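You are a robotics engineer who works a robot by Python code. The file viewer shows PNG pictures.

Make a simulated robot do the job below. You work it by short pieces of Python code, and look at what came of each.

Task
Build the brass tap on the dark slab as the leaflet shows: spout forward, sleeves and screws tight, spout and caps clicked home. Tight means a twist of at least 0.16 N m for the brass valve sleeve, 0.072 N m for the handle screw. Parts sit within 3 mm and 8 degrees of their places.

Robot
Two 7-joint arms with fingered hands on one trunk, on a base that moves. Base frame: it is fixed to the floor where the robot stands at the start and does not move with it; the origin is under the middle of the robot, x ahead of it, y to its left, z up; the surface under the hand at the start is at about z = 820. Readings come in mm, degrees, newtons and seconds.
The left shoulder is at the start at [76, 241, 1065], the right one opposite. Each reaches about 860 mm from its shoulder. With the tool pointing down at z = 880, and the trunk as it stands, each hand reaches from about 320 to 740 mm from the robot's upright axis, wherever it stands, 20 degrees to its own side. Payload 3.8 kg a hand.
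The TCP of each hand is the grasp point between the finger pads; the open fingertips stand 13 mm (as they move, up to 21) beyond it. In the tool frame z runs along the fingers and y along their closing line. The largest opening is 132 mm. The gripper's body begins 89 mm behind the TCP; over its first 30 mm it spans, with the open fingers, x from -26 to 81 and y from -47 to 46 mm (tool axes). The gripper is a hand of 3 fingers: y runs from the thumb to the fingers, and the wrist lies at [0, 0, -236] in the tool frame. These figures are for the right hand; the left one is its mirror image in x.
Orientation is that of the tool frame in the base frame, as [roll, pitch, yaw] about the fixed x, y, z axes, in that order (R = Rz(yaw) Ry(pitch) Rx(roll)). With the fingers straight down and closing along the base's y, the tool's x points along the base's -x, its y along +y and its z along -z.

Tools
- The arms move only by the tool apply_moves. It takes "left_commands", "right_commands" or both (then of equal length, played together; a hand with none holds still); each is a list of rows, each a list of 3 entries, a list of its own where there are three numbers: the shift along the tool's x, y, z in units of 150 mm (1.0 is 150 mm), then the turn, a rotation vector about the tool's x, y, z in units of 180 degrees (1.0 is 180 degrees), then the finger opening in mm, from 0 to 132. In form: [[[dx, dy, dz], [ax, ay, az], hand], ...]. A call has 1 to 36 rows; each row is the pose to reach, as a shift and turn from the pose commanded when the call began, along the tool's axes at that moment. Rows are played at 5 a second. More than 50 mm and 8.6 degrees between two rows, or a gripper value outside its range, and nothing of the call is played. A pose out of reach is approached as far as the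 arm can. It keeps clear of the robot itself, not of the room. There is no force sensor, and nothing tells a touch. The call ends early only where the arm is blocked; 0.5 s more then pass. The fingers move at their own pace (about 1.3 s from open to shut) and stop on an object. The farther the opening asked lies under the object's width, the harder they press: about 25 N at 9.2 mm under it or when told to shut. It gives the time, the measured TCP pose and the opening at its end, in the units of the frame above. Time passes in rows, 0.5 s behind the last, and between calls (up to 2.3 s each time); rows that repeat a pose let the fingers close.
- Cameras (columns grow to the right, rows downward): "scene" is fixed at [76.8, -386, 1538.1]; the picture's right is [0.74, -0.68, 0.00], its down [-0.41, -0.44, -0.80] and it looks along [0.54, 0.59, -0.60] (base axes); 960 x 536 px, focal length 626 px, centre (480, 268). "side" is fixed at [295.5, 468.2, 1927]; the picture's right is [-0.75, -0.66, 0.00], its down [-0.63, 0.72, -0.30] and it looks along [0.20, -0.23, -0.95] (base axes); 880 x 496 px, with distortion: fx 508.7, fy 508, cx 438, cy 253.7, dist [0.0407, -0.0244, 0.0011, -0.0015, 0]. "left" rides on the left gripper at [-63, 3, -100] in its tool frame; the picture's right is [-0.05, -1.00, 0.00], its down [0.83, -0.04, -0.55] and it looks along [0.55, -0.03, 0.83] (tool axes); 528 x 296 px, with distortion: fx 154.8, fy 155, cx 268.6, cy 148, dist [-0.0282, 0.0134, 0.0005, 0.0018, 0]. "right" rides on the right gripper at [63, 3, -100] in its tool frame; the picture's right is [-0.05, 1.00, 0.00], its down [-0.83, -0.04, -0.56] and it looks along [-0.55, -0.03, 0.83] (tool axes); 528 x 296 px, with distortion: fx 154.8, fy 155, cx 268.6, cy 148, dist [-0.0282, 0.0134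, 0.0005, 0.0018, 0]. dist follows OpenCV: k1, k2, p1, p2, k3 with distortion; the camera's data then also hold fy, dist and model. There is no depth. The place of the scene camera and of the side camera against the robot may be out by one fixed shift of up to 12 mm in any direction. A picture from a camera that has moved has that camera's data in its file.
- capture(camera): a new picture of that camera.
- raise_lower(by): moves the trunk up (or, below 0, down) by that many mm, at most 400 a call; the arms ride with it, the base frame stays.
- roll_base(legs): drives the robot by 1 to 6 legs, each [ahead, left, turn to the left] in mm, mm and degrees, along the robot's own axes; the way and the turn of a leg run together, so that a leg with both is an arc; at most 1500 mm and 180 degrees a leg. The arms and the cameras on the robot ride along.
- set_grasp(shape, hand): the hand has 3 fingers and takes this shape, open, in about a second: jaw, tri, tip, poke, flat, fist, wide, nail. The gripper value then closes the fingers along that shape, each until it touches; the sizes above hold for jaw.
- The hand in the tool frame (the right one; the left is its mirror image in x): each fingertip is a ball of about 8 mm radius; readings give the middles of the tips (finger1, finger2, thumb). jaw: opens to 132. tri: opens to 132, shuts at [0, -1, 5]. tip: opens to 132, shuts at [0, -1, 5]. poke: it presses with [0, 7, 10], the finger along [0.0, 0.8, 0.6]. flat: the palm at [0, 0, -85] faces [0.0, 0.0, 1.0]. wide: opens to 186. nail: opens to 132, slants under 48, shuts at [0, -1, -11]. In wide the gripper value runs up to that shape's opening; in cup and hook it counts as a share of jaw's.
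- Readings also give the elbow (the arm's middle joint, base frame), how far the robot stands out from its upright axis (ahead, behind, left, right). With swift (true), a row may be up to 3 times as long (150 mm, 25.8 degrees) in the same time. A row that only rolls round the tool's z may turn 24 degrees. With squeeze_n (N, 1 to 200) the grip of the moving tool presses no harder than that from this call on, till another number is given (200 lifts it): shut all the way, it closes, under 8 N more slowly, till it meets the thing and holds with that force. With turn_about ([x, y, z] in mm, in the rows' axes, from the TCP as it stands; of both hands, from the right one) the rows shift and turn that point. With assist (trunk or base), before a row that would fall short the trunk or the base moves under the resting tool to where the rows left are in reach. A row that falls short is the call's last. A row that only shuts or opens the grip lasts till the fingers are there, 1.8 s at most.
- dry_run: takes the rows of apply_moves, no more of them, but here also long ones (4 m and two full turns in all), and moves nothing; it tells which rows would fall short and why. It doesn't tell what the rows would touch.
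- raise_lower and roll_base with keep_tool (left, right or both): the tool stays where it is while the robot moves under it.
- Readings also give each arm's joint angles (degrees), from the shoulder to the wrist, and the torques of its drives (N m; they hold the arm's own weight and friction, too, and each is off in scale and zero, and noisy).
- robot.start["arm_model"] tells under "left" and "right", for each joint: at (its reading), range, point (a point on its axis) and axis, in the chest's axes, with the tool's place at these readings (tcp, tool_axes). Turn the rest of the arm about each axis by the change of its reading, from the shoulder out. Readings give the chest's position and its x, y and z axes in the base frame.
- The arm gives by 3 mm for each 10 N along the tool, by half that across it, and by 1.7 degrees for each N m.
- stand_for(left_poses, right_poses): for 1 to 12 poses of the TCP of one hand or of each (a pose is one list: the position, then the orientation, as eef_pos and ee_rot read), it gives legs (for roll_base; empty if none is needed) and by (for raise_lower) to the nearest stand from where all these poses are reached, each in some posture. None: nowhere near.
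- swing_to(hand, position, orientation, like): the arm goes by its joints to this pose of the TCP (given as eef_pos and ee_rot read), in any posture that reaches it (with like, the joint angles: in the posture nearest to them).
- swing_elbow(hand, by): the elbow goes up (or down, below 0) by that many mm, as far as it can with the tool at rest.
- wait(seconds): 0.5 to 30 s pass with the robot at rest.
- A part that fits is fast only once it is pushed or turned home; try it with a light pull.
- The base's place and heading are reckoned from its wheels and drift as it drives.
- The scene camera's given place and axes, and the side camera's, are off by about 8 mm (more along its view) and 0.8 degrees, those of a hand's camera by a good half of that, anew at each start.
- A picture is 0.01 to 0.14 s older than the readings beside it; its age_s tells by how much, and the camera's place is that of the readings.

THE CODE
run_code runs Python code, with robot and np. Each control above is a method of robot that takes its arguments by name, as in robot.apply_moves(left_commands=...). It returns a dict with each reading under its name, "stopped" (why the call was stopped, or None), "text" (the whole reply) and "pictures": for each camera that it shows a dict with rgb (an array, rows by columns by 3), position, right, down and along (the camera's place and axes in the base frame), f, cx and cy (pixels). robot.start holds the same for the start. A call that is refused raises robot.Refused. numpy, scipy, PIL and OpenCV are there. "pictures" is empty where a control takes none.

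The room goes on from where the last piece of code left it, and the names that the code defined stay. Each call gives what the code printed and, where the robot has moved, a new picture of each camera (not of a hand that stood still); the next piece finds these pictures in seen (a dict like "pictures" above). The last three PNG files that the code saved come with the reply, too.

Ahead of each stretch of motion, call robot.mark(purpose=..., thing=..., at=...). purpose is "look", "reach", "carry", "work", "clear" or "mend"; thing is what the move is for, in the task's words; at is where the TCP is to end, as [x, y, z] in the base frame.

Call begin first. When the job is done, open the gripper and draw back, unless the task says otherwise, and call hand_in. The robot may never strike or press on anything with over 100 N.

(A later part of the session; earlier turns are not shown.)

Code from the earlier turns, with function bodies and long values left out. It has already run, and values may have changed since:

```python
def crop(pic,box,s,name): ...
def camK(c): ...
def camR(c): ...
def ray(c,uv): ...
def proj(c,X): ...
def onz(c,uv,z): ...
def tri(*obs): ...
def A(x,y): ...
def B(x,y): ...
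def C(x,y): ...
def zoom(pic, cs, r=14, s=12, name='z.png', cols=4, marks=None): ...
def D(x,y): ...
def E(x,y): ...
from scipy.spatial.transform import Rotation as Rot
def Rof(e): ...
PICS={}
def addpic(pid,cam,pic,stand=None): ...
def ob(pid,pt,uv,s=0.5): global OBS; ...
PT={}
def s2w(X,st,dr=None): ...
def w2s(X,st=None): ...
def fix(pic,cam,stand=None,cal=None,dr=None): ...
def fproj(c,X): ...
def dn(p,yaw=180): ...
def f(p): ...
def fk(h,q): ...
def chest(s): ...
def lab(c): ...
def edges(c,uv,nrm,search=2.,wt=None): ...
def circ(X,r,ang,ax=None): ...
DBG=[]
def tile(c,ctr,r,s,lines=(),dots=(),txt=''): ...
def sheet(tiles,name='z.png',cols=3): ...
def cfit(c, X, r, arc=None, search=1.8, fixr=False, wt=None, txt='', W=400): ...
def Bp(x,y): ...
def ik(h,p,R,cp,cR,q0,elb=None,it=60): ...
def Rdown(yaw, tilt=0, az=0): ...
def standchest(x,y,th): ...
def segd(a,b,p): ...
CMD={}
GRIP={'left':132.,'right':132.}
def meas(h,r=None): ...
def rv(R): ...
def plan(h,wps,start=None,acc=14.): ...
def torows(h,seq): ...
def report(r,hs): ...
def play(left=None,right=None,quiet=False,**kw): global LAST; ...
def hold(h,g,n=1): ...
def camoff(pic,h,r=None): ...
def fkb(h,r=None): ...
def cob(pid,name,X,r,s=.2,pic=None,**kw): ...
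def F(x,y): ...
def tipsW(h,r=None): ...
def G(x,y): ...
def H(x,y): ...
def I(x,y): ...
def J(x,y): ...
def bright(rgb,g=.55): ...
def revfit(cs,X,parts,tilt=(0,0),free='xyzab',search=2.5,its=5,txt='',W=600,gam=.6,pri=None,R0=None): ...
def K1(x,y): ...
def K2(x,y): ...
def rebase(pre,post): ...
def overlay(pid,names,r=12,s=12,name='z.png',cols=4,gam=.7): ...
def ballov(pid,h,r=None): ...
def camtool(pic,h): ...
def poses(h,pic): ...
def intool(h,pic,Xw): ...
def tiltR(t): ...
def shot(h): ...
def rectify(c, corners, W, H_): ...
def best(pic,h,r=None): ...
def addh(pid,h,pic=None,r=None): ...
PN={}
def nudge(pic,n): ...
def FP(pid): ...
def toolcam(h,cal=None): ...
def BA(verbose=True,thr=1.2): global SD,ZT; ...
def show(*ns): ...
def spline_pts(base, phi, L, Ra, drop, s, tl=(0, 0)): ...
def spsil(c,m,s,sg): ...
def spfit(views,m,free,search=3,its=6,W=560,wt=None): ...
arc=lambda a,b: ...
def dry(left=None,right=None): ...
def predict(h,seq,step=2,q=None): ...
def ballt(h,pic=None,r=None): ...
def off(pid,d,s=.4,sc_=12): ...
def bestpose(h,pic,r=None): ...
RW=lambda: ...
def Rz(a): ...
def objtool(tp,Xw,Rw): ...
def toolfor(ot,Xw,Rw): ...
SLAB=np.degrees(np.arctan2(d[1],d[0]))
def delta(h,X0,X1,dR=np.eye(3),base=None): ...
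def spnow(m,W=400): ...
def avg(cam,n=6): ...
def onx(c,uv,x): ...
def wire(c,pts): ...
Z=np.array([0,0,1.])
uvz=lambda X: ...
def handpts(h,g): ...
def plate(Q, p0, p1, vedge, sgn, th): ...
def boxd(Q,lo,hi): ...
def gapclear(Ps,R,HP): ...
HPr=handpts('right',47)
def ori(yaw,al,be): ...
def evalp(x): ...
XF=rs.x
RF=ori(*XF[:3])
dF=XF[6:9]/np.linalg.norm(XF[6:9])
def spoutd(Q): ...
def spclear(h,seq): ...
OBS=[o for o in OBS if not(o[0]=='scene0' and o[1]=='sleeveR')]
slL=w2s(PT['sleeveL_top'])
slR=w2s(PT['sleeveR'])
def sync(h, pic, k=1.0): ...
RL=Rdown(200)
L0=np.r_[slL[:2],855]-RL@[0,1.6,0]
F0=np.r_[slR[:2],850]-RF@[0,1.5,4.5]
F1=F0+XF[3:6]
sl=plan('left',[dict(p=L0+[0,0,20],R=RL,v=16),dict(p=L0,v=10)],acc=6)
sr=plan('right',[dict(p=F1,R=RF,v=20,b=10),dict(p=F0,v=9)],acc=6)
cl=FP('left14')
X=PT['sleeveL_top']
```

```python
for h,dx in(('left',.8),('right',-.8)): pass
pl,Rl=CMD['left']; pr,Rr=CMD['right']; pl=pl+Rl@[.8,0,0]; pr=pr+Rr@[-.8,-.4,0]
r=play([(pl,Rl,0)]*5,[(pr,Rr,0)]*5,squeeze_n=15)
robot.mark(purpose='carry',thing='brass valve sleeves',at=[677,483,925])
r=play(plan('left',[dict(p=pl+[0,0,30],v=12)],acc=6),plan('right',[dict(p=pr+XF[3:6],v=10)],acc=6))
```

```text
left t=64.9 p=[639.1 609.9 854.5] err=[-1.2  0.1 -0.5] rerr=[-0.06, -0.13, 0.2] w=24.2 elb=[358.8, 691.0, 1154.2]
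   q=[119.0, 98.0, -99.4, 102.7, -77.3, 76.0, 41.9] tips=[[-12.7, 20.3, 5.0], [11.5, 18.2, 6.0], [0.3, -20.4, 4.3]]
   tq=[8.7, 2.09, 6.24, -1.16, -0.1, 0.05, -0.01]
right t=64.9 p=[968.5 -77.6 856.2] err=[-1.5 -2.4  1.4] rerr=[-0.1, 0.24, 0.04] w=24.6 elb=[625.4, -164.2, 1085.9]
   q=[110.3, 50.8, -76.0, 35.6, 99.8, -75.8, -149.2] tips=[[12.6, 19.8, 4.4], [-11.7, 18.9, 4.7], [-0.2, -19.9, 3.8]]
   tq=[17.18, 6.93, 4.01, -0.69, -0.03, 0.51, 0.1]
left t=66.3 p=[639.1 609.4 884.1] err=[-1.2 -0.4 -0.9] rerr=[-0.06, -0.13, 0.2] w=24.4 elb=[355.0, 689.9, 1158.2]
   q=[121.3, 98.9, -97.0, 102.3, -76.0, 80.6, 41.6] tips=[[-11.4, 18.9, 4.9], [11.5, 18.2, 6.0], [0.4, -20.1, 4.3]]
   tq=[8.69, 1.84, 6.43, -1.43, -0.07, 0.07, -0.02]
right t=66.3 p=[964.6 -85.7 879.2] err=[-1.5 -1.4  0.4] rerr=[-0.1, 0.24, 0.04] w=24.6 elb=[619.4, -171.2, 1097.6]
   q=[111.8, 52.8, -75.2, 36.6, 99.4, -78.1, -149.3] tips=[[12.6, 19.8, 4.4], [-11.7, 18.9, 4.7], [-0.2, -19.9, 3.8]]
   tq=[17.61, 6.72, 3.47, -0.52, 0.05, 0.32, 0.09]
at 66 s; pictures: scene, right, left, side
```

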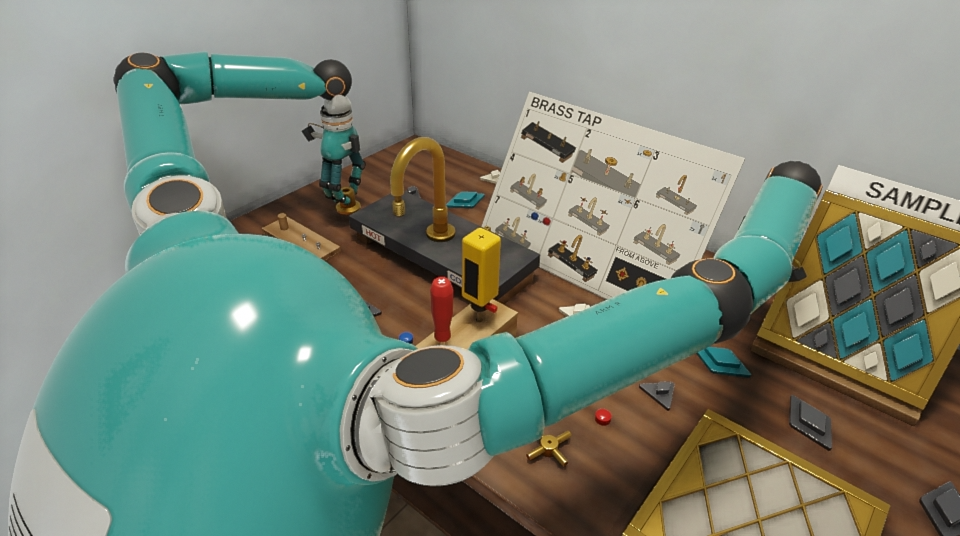

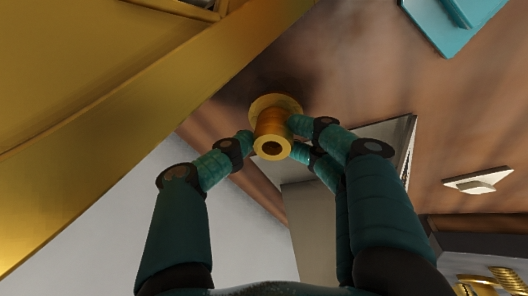

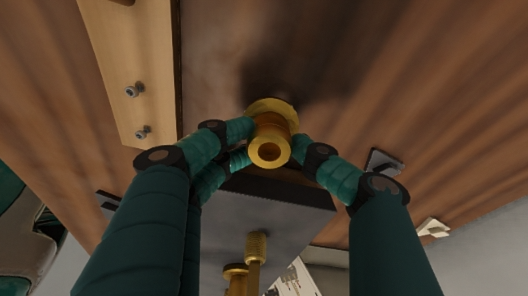

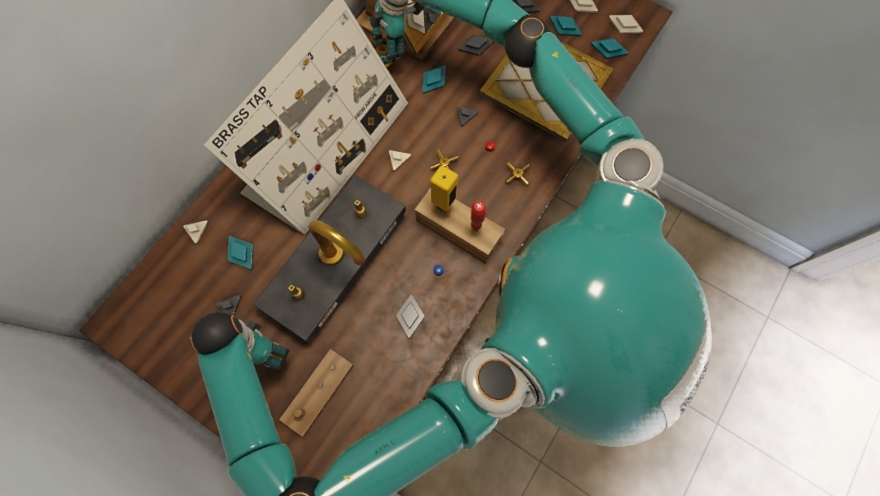

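```python
FLIP=np.diag([1.,-1,-1])
slparts=[(7.72,0,(0,354),(1,1,0)),(14.2,0,(0,354),None),(25.5,-38.5,(122,240),(-1,-1,0)),(15.8,-31,(140,220),(1,1,0))]
def tcam(h,pic): return dict(toolcam(h),rgb=pic['rgb'])
def slfit(h,pic,X=(0,1.5,-7),tilt=(0,0),parts=None,**kw):
    f,e=revfit(tcam(h,pic),X,slparts if parts is None else parts,tilt=tilt,R0=FLIP,W=400,**kw); return f,tiltR(f[3:])@FLIP,e
DBG.clear()
print('pre L',slfit('left',PICS['left14']['pic'],(1.2,1.7,-6.8),search=2)[::2])
ax=RF.T@Z; t0=np.degrees([ax[1],-ax[0]]); print(ax,t0)
print('pre R',slfit('right',PICS['right14']['pic'],np.array([-1.2,.7,4.7])+10.4*ax,t0,search=2)[::2])
fL=slfit('left',seen['left'],(0,1.5,-8),search=2); print('L',fL[::2])
fR=slfit('right',seen['right'],np.array([0,1.5,4.7])+10.4*ax,t0,search=2); print('R',fR[::2])
sheet(DBG,'a.png',2)
```

```text
pre L (array([ 1.3,  1.8, -6.8,  0.1,  0.6]), 0.07)
[-0.2 -0.2 -1. ] [-8.8 12.5]
pre R (array([-4.3, -0.9, -4.3, -8.7, 11.7]), 0.05)
L (array([-0.1,  1.2, -8.3,  0.9,  0.7]), 0.06)
R (array([-3.4,  0.3, -5.1, -6.5, 11.1]), 0.06)
at 66 s; pictures: a.png
```

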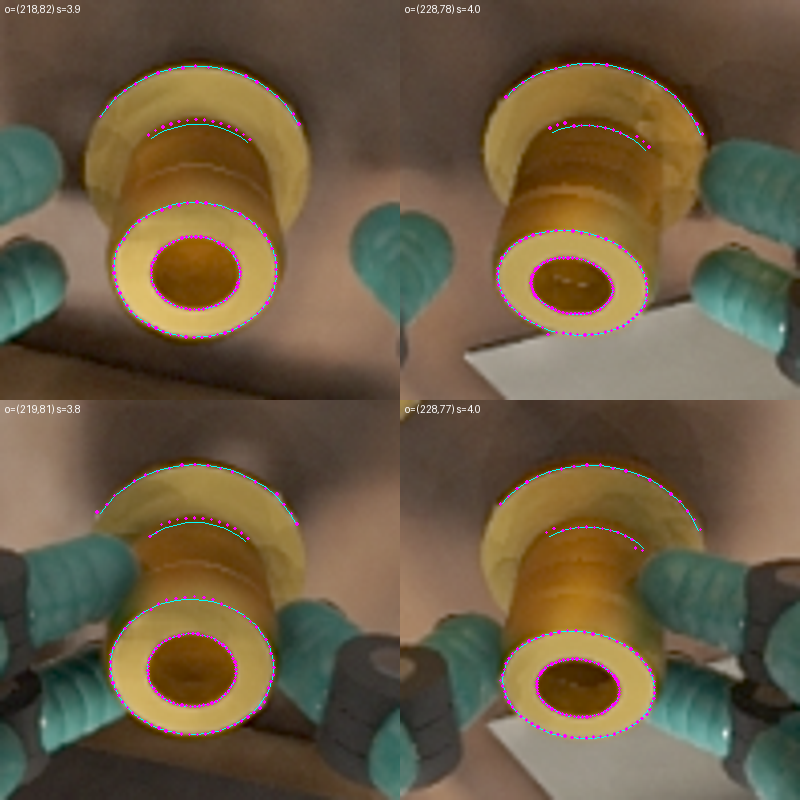

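```python
SLO={'left':(np.array([-.1,1.2,-8.3]),tiltR((.8,.1))@FLIP),'right':(np.array([-3.4,.3,-5.1]),tiltR((-6.6,11.9))@FLIP)}
VAL={'left':'hot_top','right':'cold_top'}
def upright(h,ot,top_w,yaw):
    # tool pose that holds the part's axis vertical with its reference point at top_w, tool y near azimuth yaw
    R=Rdown(yaw); a=R@ot[1][:,2]; R=Rot.align_vectors([Z],[a])[0].as_matrix()@R
    return w2s(top_w)-R@ot[0],R
pL,RL=upright('left',SLO['left'],PT['hot_top']+[0,0,42+7],292); pR,RR=upright('right',SLO['right'],PT['cold_top']+[0,0,42+7],240)
p,R=CMD['left']
sl=plan('left',[dict(p=p+[2,-5,85],R=Rdown(228),b=45),dict(p=pL+[-8,35,14],R=Rdown(272),b=20),dict(p=pL,R=RL)],acc=9)
p,R=CMD['right']
sr=plan('right',[dict(p=p+dF*150,b=40,v=32),dict(p=[765,60,1010],R=upright('right',SLO['right'],[0,0,0],200)[1],b=80),dict(p=pR+[4,-35,14],R=upright('right',SLO['right'],[0,0,0],232)[1],b=20),dict(p=pR,R=RR)],acc=9)
HP=np.vstack([handpts('right',25),[[0,0,30,26]]])
print(len(sl),len(sr),'gap',np.round([gapclear(p[None],R,HP)[:2] for p,R,g in sr]).T,spclear('left',sl),spclear('right',sr))
predict('left',sl); predict('right',sr)
if dry(sl,sr): r=play(sl,sr)
```

```text
17 19 gap [[ 23.  23.  22.  26.  21.  28.  39.  54.  71.  87. 100. 112. 120. 126. 131. 133. 131. 129. 128.]
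 [ 21.  22.  24.  40.  61.  83. 115. 151. 186. 222. 244. 265. 290. 320. 351. 376. 392. 401. 404.]] [183. 182. 182. 182. 182. 171. 157. 141. 124. 107.  91.  78.  66.  55.  47.  43.  42.] [470. 466. 459. 451. 443. 434. 416. 390. 361. 332. 298. 262. 223. 178. 135. 104.  83.  72.  68.]
  pred left elb [ 354.  690. 1164.] q [122.  99. -97. 102. -76.  82.  44.] err 0.0
  pred left elb [ 358.  685. 1177.] q [129.  98. -94.  99. -73.  92.  69.] err 0.0
  pred left elb [ 388.  668. 1192.] q [134.  92. -93.  99. -70.  94. 107.] err 0.0
  pred left elb [ 413.  646. 1213.] q [ 142.   85. -102.  100.  -66.   90.  140.] err 0.0
  pred left elb [ 420.  642. 1214.] q [ 142.   84. -103.  100.  -66.   88.  148.] err 0.0
  pred right elb [ 614. -192. 1102.] q [ 112.   57.  -75.   45.   99.  -78. -145.] err 0.0
  pred right elb [ 567. -265. 1145.] q [ 116.   74.  -73.   76.  101.  -84. -129.] err 0.0
  pred right elb [ 575. -246. 1160.] q [ 120.   70.  -70.   89.  107.  -89. -136.] err 0.0
  pred right elb [ 617. -149. 1161.] q [ 124.   52.  -68.   86.  110.  -91. -149.] err 0.0
  pred right elb [ 630.  -53. 1142.] q [ 124.   34.  -65.   74.  106.  -94. -164.] err 0.0
every row is in reach
left t=70.5 p=[677.6 483.6 984.3] err=[ 1.3 -0.3  0.9] rerr=[-0.04, 0.09, -0.1] w=24.4 elb=[425.5, 645.9, 1202.0]
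   q=[135.5, 83.9, -94.4, 99.7, -68.0, 91.1, 149.1] tips=[[-11.4, 18.9, 4.9], [11.5, 18.2, 6.0], [0.4, -20.1, 4.3]]
   tq=[11.34, 1.01, 6.58, -2.1, 0.03, 0.09, -0.05]
right t=70.5 p=[706.4 262.6 986.5] err=[-1.4 -1.5  0.5] rerr=[0.2, 0.15, -0.02] w=24.5 elb=[626.7, -57.9, 1155.2]
   q=[126.3, 35.3, -69.4, 73.8, 109.7, -91.9, -165.2] tips=[[12.6, 19.8, 4.4], [-11.7, 18.9, 4.7], [-0.2, -19.9, 3.8]]
   tq=[16.5, 6.39, 6.07, -1.33, 0.29, 0.34, 0.03]
at 71 s; pictures: scene, right, left, side
```

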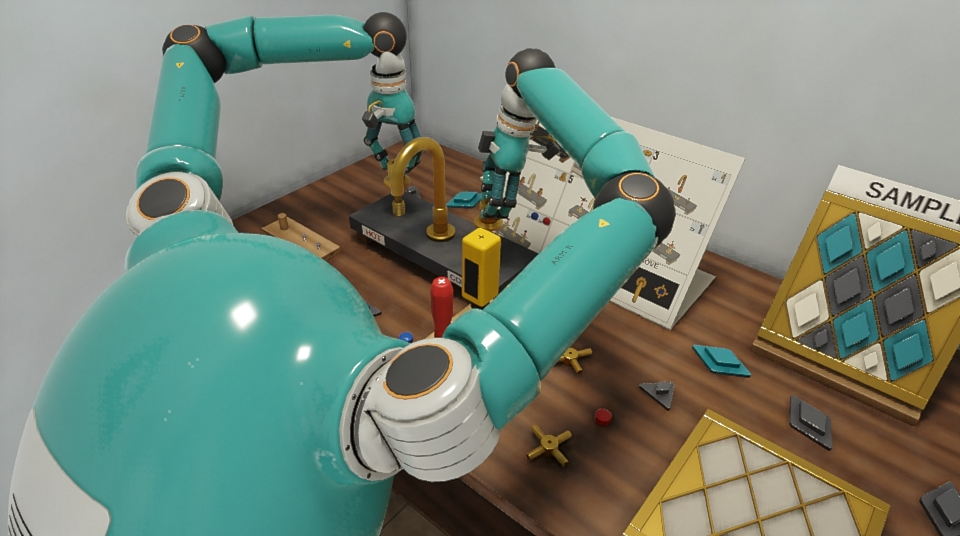

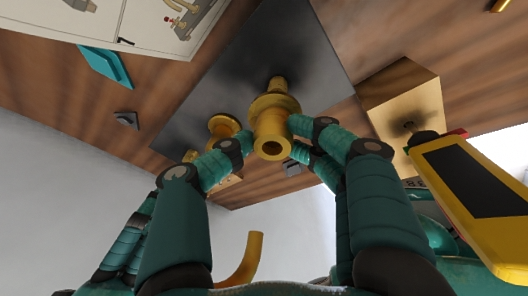

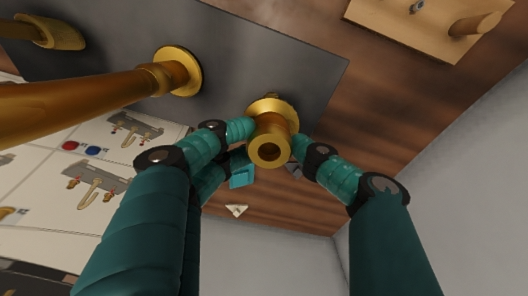

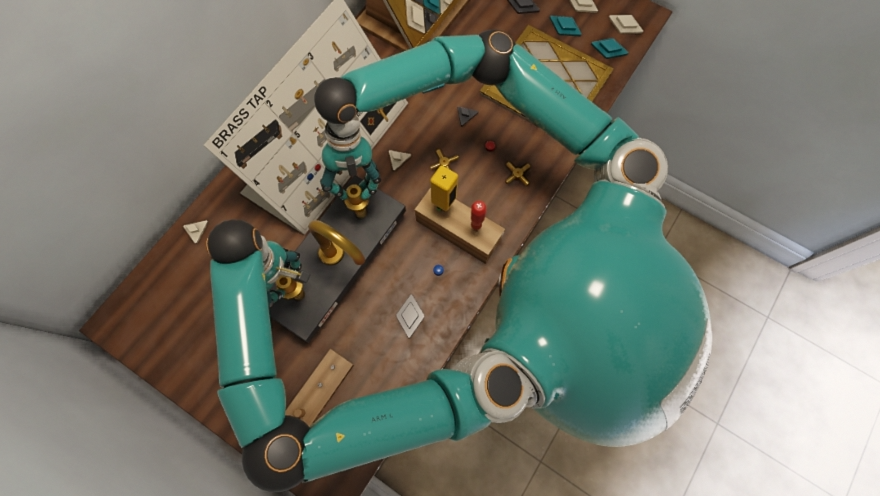

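```python
cl=addh('left15','left',seen['left']); cr=addh('right15','right',seen['right']); cd_=fix(seen['side'],'side'); DBG.clear()
c9=FP('right9'); print('valve top circle',cfit(FP('right8'),np.r_[PT['cold_top'][:2],904],10,search=2)); print('base',cfit(c9,np.r_[PT['cold_top'][:2],881],10,arc=(110,250),search=2,wt=(-1,-1,0)))
print(tri((FP('right8'),proj(FP('right8'),cfit(FP('right8'),np.r_[PT['cold_top'][:2],904],10,search=2)[1])),(c9,cfit(c9,np.r_[PT['cold_top'][:2],904],10,arc=[(40,140)],search=2)[0])))
DBG[:]=DBG[:2]+DBG[3:]
BI={'left':np.array([0,0,0,0,-.6]),'right':np.array([0,0,0,0,.8])}
def slworld(h,pic,pn=None):
    o=SLO[h]; a=o[1][:,2]; f,Rm,e=slfit(h,pic,o[0],np.degrees([a[1],-a[0]]),search=1.8); f=f+BI[h]; SLO[h]=(f[:3],tiltR(f[3:])@FLIP)
    p,R=bestpose(h,pic); top=s2w(p+R@f[:3],1)[0]; ax=R@SLO[h][1][:,2]
    print(h,'in tool',f,'top',top,'axis lean',np.degrees(ax[:2]),'off top',top[:2]-PT[VAL[h]][:2],'off foot',(top-42*ax)[:2]-PT[VAL[h]][:2]); return top,ax
vb=[(10.1,0,(120,240),(-1,-1,0))]
res={}
for h,c in(('left',cl),('right',cr)):
    res[h]=slworld(h,seen[h]); X=np.r_[PT[VAL[h]][:2],880.7]
    f,e=revfit(c,X,vb+([('side',10.1,3,10.1,12,s,None) for s in(1,-1)] if h=='right' else []),free='xy',search=2,W=400); print('  valve seen off',f[:2]-X[:2],e)
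    print('  side cam',cfit(cd_,res[h][0]-[0,0,38.5],25.5,arc=(110,250),search=1.5,wt=(-1,-1,0),fixr=True)[1][:2]-PT[VAL[h]][:2])
sheet(DBG,'a.png',3)
```

```text
valve top circle (array([271.8,  25.4]), array([701.8, 265. , 904. ]), np.float64(10.611887001525428), 0.3141060286632437)
base (array([270.9, 120.6]), array([701.6, 263.9, 881. ]), np.float64(10.730637373031747), 0.11391275619483969)
(array([706.1, 264.9, 903.4]), [4.3, 4.3])
left in tool [ 0.2  1.2 -7.9  1.  -0.2] top [673.  483.6 991.5] axis lean [ 0.5 -0.1] off top [1.  1.1] off foot [0.6 1.1]
  valve seen off [-0.5  1.9] 0.17
  side cam [2.5 0.2]
right in tool [-3.4  0.4 -5.  -5.5 11.2] top [700.7 262.1 992.2] axis lean [ 0.3 -1.5] off top [-0.5 -2.1] off foot [-0.7 -1. ]
  valve seen off [1.  0.1] 0.24
  side cam [ 2.4 -2.6]
at 71 s; pictures: a.png
```

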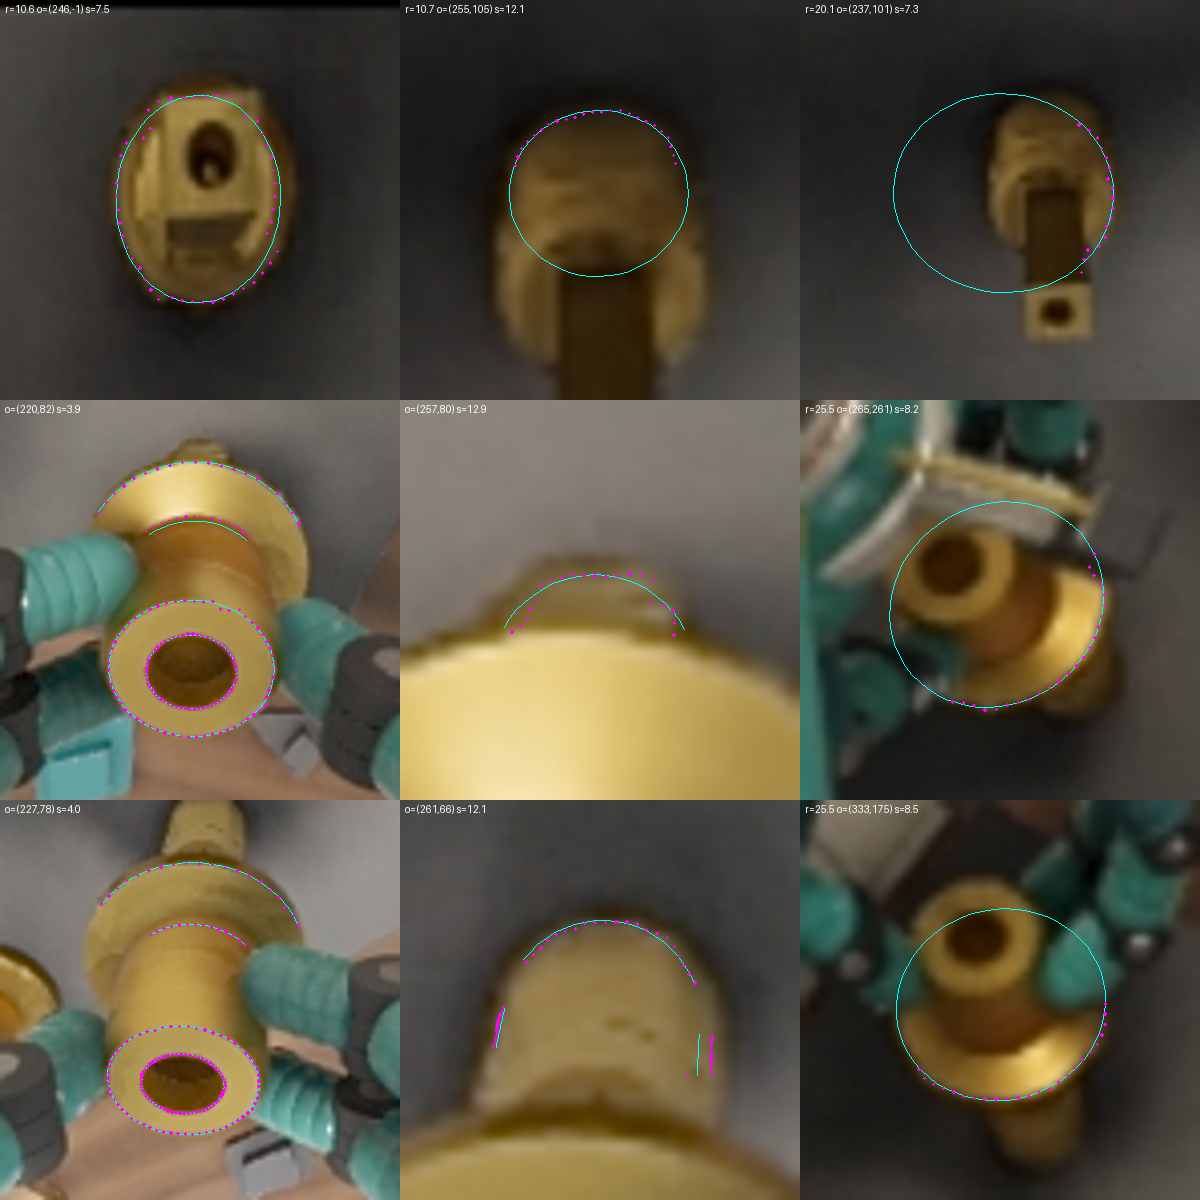

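```python
def align(h,top,ax,Xt):
    dR=Rot.align_vectors([Z],[ax])[0].as_matrix(); return delta(h,top,Xt,dR)
sq={}
for h in('left','right'):
    p1,R1=align(h,*res[h],np.r_[PT[VAL[h]][:2],986]); sq[h]=plan(h,[dict(p=p1,R=R1,v=5,b=2),dict(p=p1+[0,0,-35],v=10)],acc=6)
r=play(sq['left'],sq['right'])
DBG.clear(); cur={}
for h in('left','right'):
    cur[h]=shot(h); res[h]=slworld(h,cur[h]); c=fix(best(cur[h],h),h)
    sqr=circ(PT[VAL[h]],6.7,SLAB+45+np.arange(0,361,90))
    DBG.append(tile(dict(c,rgb=bright(c['rgb'],.5)),proj(c,res[h][0]),16,12,[fproj(c,sqr)]))
sheet(DBG,'a.png',2)
```

```text
left t=72.5 p=[675.  482.  942.9] err=[-0.4 -0.8  0.1] rerr=[0.16, 0.05, -0.1] w=24.4 elb=[421.1, 651.1, 1190.4]
   q=[132.2, 84.6, -96.7, 103.9, -70.9, 84.8, 150.8] tips=[[-11.4, 18.9, 4.9], [11.5, 18.2, 6.0], [0.4, -20.1, 4.3]]
   tq=[11.52, 0.58, 6.62, -1.49, 0.08, 0.07, 0.0]
right t=72.5 p=[706.9 264.  945.9] err=[-1.5 -2.   1.1] rerr=[-0.03, 0.01, 0.04] w=24.5 elb=[630.2, -53.2, 1141.0]
   q=[123.9, 34.4, -72.6, 75.5, 107.7, -88.4, -164.8] tips=[[12.6, 19.8, 4.4], [-11.7, 18.9, 4.7], [-0.2, -19.9, 3.8]]
   tq=[17.47, 6.55, 6.68, -1.32, 0.1, 0.27, 0.06]
left in tool [ 0.2  1.2 -8.1  1.  -0.2] top [670.2 480.9 950.3] axis lean [-0.2 -0.2] off top [-1.8 -1.6] off foot [-1.6 -1.5]
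right in tool [-3.4  0.5 -5.  -5.4 11.2] top [700.8 264.4 951.4] axis lean [-0.2  0. ] off top [-0.4  0.3] off foot [-0.3  0.2]
at 73 s; pictures: scene, right, left, side, a.png
```

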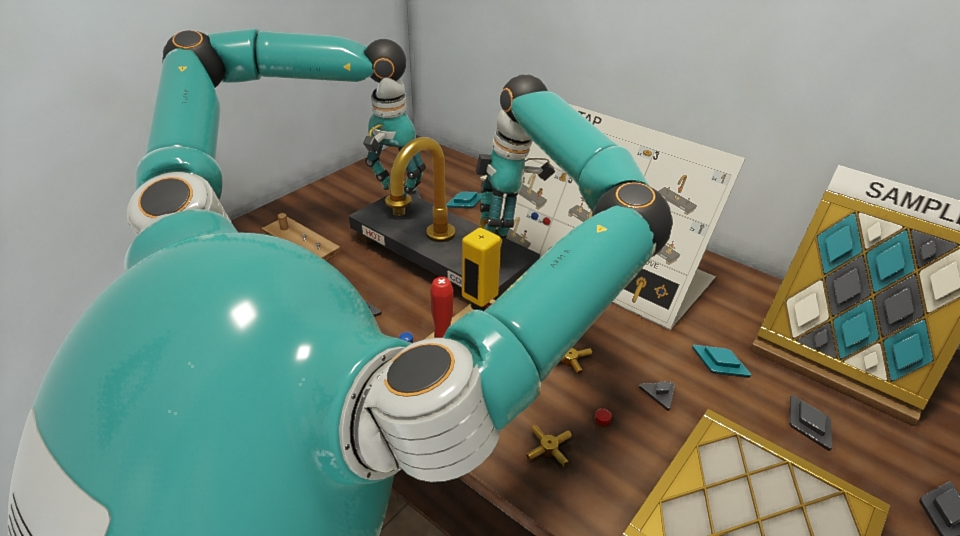

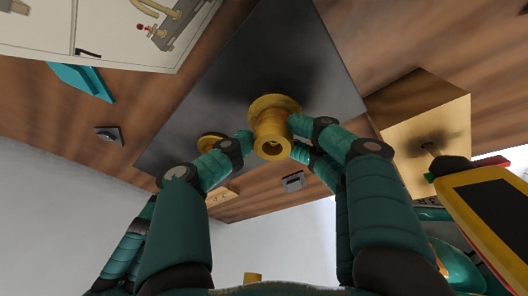

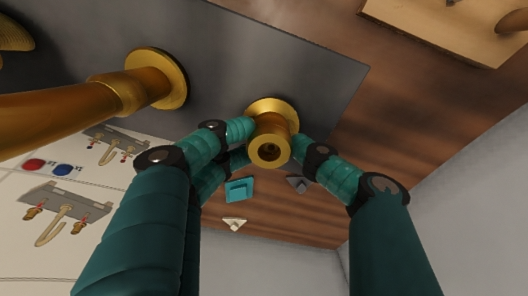

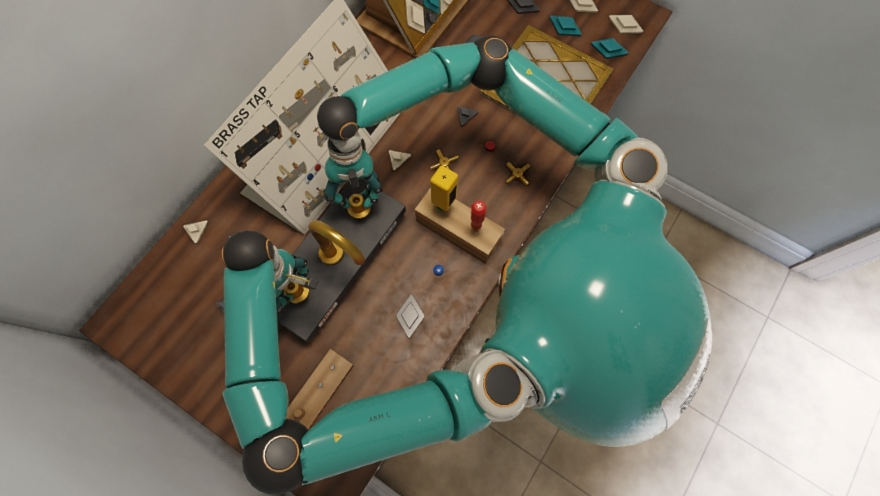

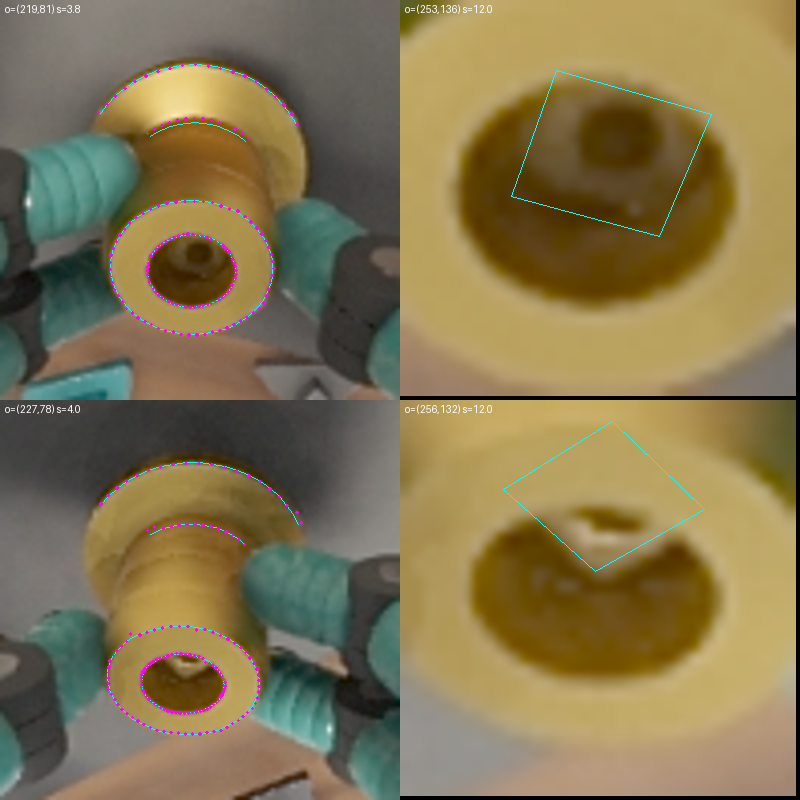

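```python
sq={}
for h,dxy in(('left',(.6,1.4)),('right',(.1,-.4))):
    p,R=CMD[h]; p1=p+np.r_[dxy,-1]; sq[h]=plan(h,[dict(p=p1,v=2,b=0),dict(p=p1+[0,0,929.5-res[h][0][2]+1],v=4)],acc=4)
r=play(sq['left'],sq['right'])
DBG.clear()
def slcheck(hs=('left','right'),parts=None):
    for h in hs:
        cur[h]=shot(h); pic=cur[h]; o=SLO[h]; a=o[1][:,2]
        f,Rm,e=slfit(h,pic,o[0],np.degrees([a[1],-a[0]]),search=1.8,parts=[(14.2,0,(50,310),None)]+slparts[2:]+[(7.72,0,(100,260),None)]); f=f+BI[h]; SLO[h]=(f[:3],tiltR(f[3:])@FLIP)
        p,R=bestpose(h,pic); top=s2w(p+R@f[:3],1)[0]; ax=R@SLO[h][1][:,2]; res[h]=(top,ax); c=fix(best(pic,h),h)
        print(h,'in tool',f,'top',top,'lean',np.degrees(ax[:2]),'off',top[:2]-PT[VAL[h]][:2])
        DBG.append(tile(dict(c,rgb=bright(c['rgb'],.6)),proj(c,top+[0,0,8]),28,7,[fproj(c,circ(PT[VAL[h]],6.7,SLAB+45+np.arange(0,361,90)))]))
slcheck(); sheet(DBG,'a.png',2)
```

```text
left t=74.2 p=[675.5 484.9 921.3] err=[-0.5  0.7 -0.8] rerr=[0.16, 0.05, -0.1] w=24.5 elb=[420.5, 653.0, 1185.7]
   q=[129.7, 84.6, -97.2, 104.7, -72.5, 82.1, 150.9] tips=[[-11.4, 18.9, 4.9], [11.5, 18.2, 6.0], [0.4, -20.1, 4.3]]
   tq=[10.6, 1.58, 6.3, -1.24, -0.06, 0.09, 0.02]
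right t=74.2 p=[706.9 264.6 925.1] err=[-1.6 -1.   2.3] rerr=[-0.03, 0.01, 0.04] w=24.5 elb=[631.0, -56.2, 1125.4]
   q=[121.7, 34.4, -73.0, 76.9, 106.1, -86.7, -164.5] tips=[[11.7, 19.0, 5.3], [-11.7, 18.9, 4.7], [-0.2, -19.9, 3.8]]
   tq=[15.73, 6.22, 6.18, -1.95, -0.5, -0.15, 0.07]
left in tool [-0.2  1.1 -8.4  0.7  0.7] top [670.4 483.7 929.5] lean [-1.1 -0.2] off [-1.6  1.1]
right in tool [-3.6  0.5 -5.3 -4.3 11.1] top [699.4 263.8 931.1] lean [-0.7 -1. ] off [-1.7 -0.4]
at 74 s; pictures: scene, right, left, side, a.png
```

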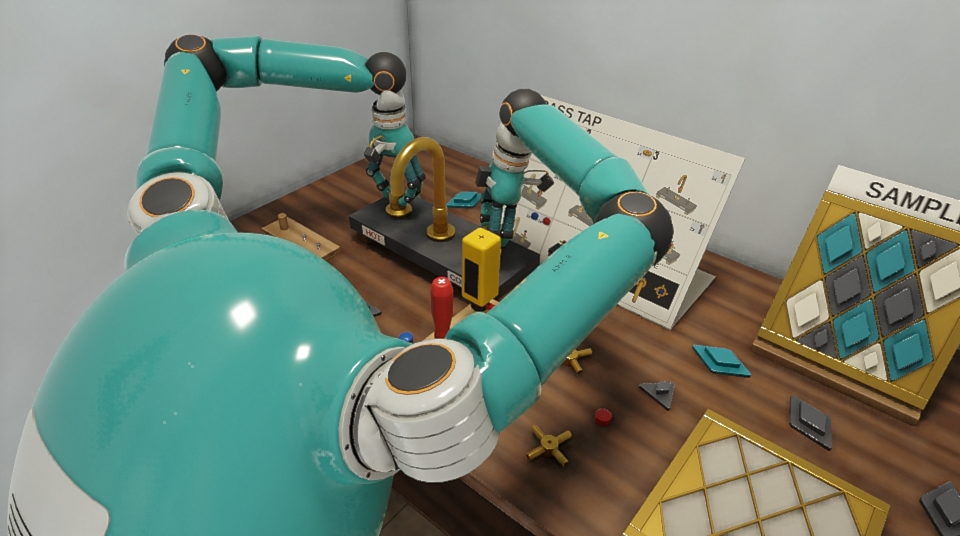

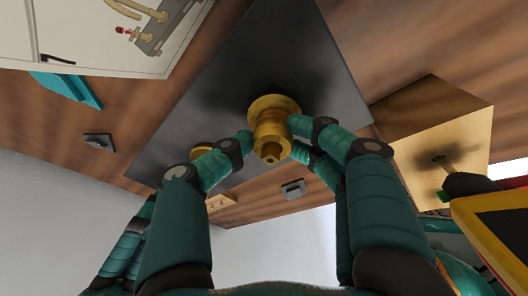

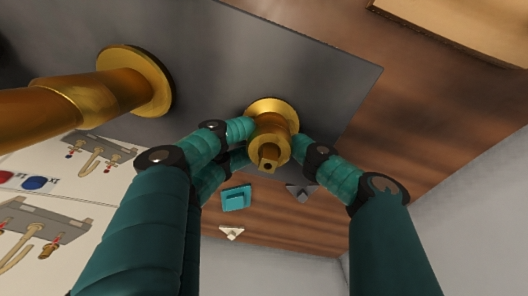

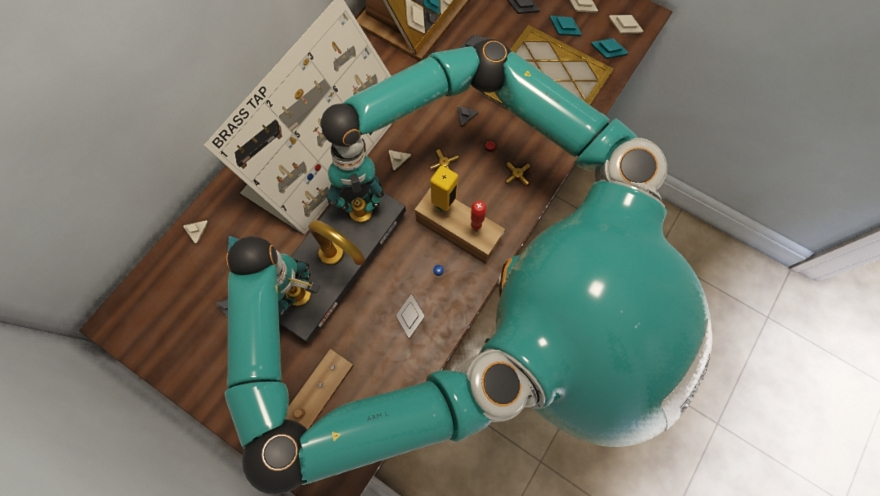

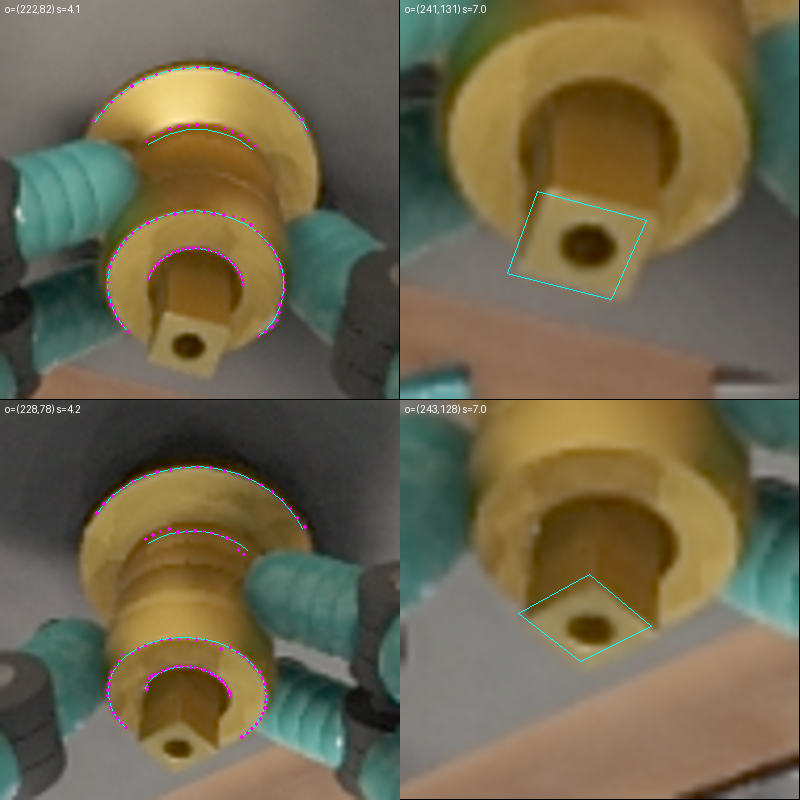

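```python
for h in('left','right'): addh(h+'16',h,cur[h])
off('left16',{'hot_top':(9,1,.3)},sc_=7); off('right16',{'cold_top':(5,11,.3)},sc_=7); BA(verbose=False); show('hot_top','cold_top')
robot.mark(purpose='work',thing='brass valve sleeves',at=[677,483,917])
p,R=CMD['left']; sl=plan('left',[dict(p=p+[0,0,-3],v=2)],acc=3)
p,R=CMD['right']; Rv=Rdown(240); bias=np.array([-1.5,-1.2,1.2]); pv=w2s(np.r_[PT['cold_top'][:2],922])-Rv@[0,1.3,0]-bias
sr=[(p,R,44)]*2; GRIP['right']=44; sr+=plan('right',[dict(p=pv,R=Rv,w=6)])
r=play(sl,sr); DBG.clear()
SLO['right']=(np.array([0,1.3,-7.]),FLIP.copy()); 
pic=shot('right'); tp=bestpose('right',pic); SLO['right']=(tp[1].T@(w2s(np.r_[PT['cold_top'][:2],929.5])-tp[0]),FLIP.copy())
slcheck(); sheet(DBG,'a.png',2)
```

```text
hot_top w [672.  482.6 942.8] sd [0.7 0.7 0.4] stand [676.5 483.  942.8]
cold_top w [701.1 264.1 942.8] sd [0.5 0.7 0.4] stand [705.2 264.4 942.8]
left t=76.7 p=[676.6 484.5 919.4] err=[0.6 0.3 0.3] rerr=[0.07, 0.01, -0.1] w=24.2 elb=[426.0, 652.9, 1184.3]
   q=[129.5, 84.6, -97.2, 104.9, -72.6, 81.8, 150.9] tips=[[-11.4, 18.9, 4.9], [11.5, 18.2, 6.0], [0.4, -20.1, 4.3]]
   tq=[10.32, 2.16, 5.62, -1.39, -0.13, 0.77, -0.02]
right t=76.7 p=[707.2 265.  921.9] err=[-0.2 -1.7  1.1] rerr=[0.01, 0.22, -0.1] w=44.4 elb=[624.6, -26.0, 1141.3]
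   q=[126.5, 29.3, -77.6, 75.5, 101.1, -91.8, -160.3] tips=[[11.8, 30.6, 5.0], [-12.3, 30.0, 5.1], [0.0, -30.9, 4.0]]
   tq=[15.81, 5.69, 5.47, -1.15, -0.14, 0.02, 0.17]
left in tool [ 0.2  1.6 -8.1  1.1 -0.2] top [672.1 483.1 927. ] lean [-0.1 -0.1] off [0.1 0.5]
right in tool [-2.9  0.7 -3.3  0.1  0.9] top [700.5 265.2 925.6] lean [-0.6  0.3] off [-0.6  1.1]
at 77 s; pictures: scene, right, side, a.png
```

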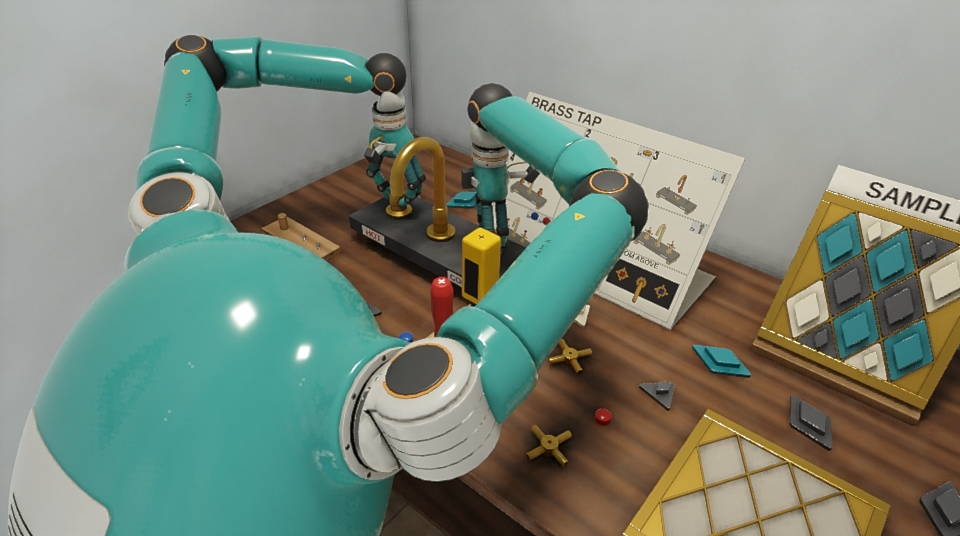

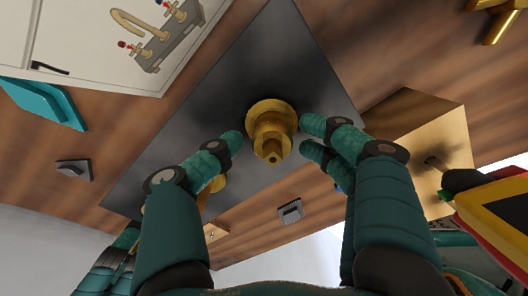

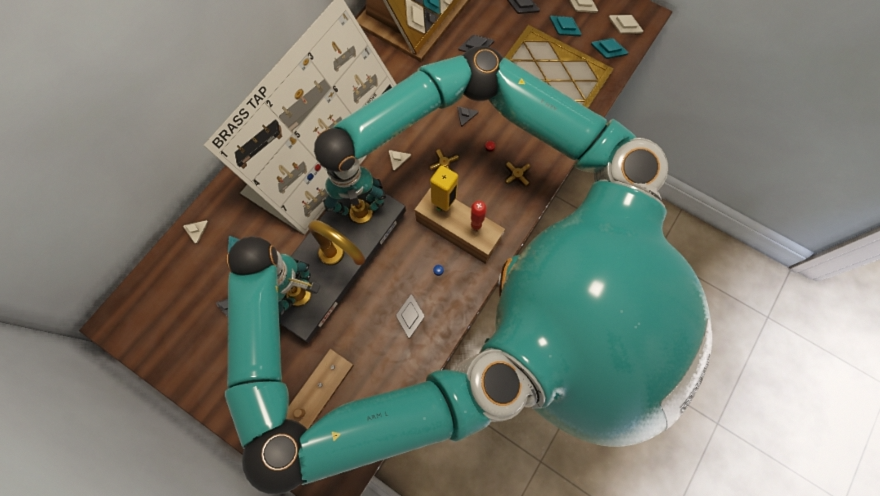

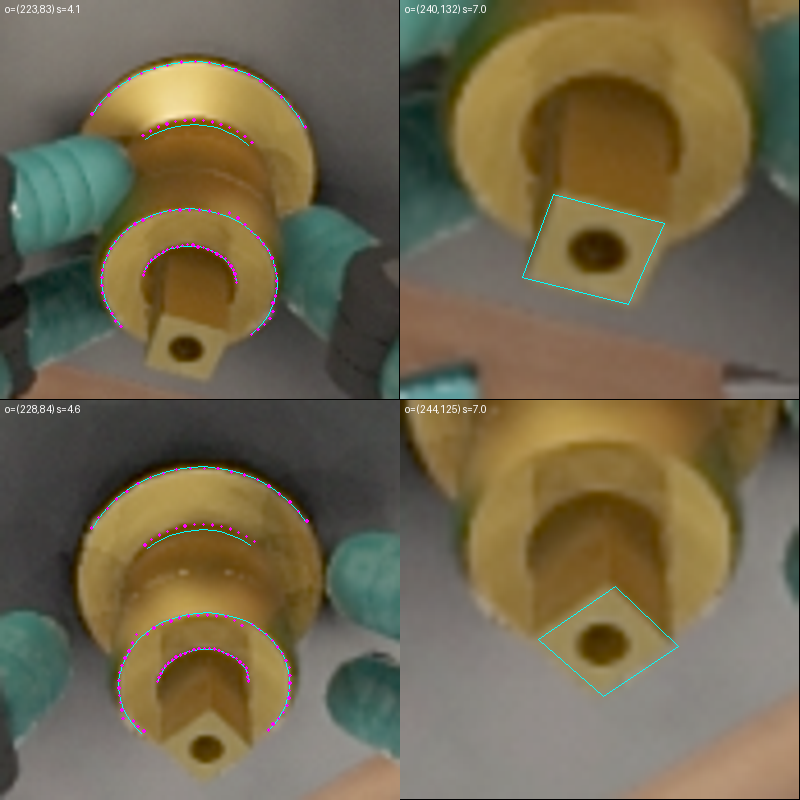

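```python
def turnseq(h,deg,axis_tool,dz=0,g=None,start=None,step=22.):
    p0,R0=CMD[h] if start is None else start; c0=p0+R0@np.r_[axis_tool[:2],0]; g=GRIP[h] if g is None else g
    n=max(1,int(np.ceil(abs(deg)/step+(1 if abs(deg)>60 else 0)))); w=np.ones(n)
    if abs(deg)>60: w[0]=w[-1]=.5
    out=[]
    for s in np.cumsum(w)/w.sum():
        R=R0@Rz(deg*s); out.append((c0-R@np.r_[axis_tool[:2],0]+[0,0,dz*s],R,g))
    return out
p,R=CMD['right']; pr=p+R@[-2.7,-.6,0]+[0,0,-2.5]
sr=[(pr,R,44),(pr,R,0),(pr,R,0),(pr,R,0),(pr,R,0),(pr+[0,0,-.8],R,0)]
p,Rl=CMD['left']; sl=[(p+[0,0,-2.4*s],Rl,0) for s in np.linspace(.2,1,6)]
sr+=turnseq('right',320,(0,1.2),-1.3,0,sr[-1][:2]); sl+=turnseq('left',305,(0.1,1.4),-1.3,0,sl[-1][:2])
print(len(sl),len(sr),spclear('left',sl),spclear('right',sr))
if dry(sl,sr): r=play(sl,sr,squeeze_n=10)
print([l for l in r['text'].split('\n') if 'allow' in l])
def stemgap(h):
    # how far the stem's top stands above the sleeve's top, from one picture
    c=tcam(h,cur[h]); o=SLO[h]; X=o[0]+o[1][:,2]*(942.8-res[h][0][2])
    f,e=revfit(c,X,[(2.3,0,(0,354),(1,1,0))],free='xy',R0=FLIP,search=2.5,W=400); u=proj(c,f[:3]); ro,rd=ray(c,u)
    t=np.linalg.lstsq(np.c_[o[1][:,2],-rd],ro-o[0],rcond=None)[0]; print(h,'stem above sleeve',round(t[0],2),'miss',np.round(o[0]+o[1][:,2]*t[0]-ro-rd*t[1],1)); return t[0]
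DBG.clear(); slcheck(); [stemgap(h) for h in('left','right')]; sheet(DBG,'a.png',2)
```

```text
21 22 [42. 42. 42. 42. 42. 42. 44. 43. 48. 59. 53. 54. 61. 49. 37. 38. 51. 39. 19. 17. 24.] [49. 50. 50. 50. 50. 50. 56. 50. 48. 52. 48. 39. 40. 38. 43. 28. 11. 15. 36. 48. 35. 32.]
left hand would fall short: row 15, 16, 17, 18, 19, 20, 21, 22 (row 15: joint 3, 7 at its end (1 is at the shoulder); short by 3.0 mm and 141.0 degrees; another posture of the arm reaches the last pose; with assist the robot looks for a place from which the rows are in reach)
right hand would fall short: row 15, 16, 17, 18, 19, 20, 21, 22 (row 15: joint 7 at its end (1 is at the shoulder); short by 0.0 mm and 165.0 degrees; another posture of the arm reaches the last pose; with assist the robot looks for a place from which the rows are in reach)
["left joints allow a turn about the tool's z of: [320.0, -20.0]", "right joints allow a turn about the tool's z of: [360.0, -10.0]"]
left in tool [ 0.2  1.6 -8.1  1.1 -0.2] top [672.1 483.1 927. ] lean [-0.1 -0.1] off [0.1 0.5]
right in tool [-2.9  0.7 -3.4  0.1  0.9] top [700.5 265.2 925.6] lean [-0.6  0.3] off [-0.6  1.1]
left stem above sleeve 15.47 miss [0. 0. 0.]
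right stem above sleeve 15.71 miss [ 0. -0. -0.]
at 77 s; pictures: scene, side, a.png
```

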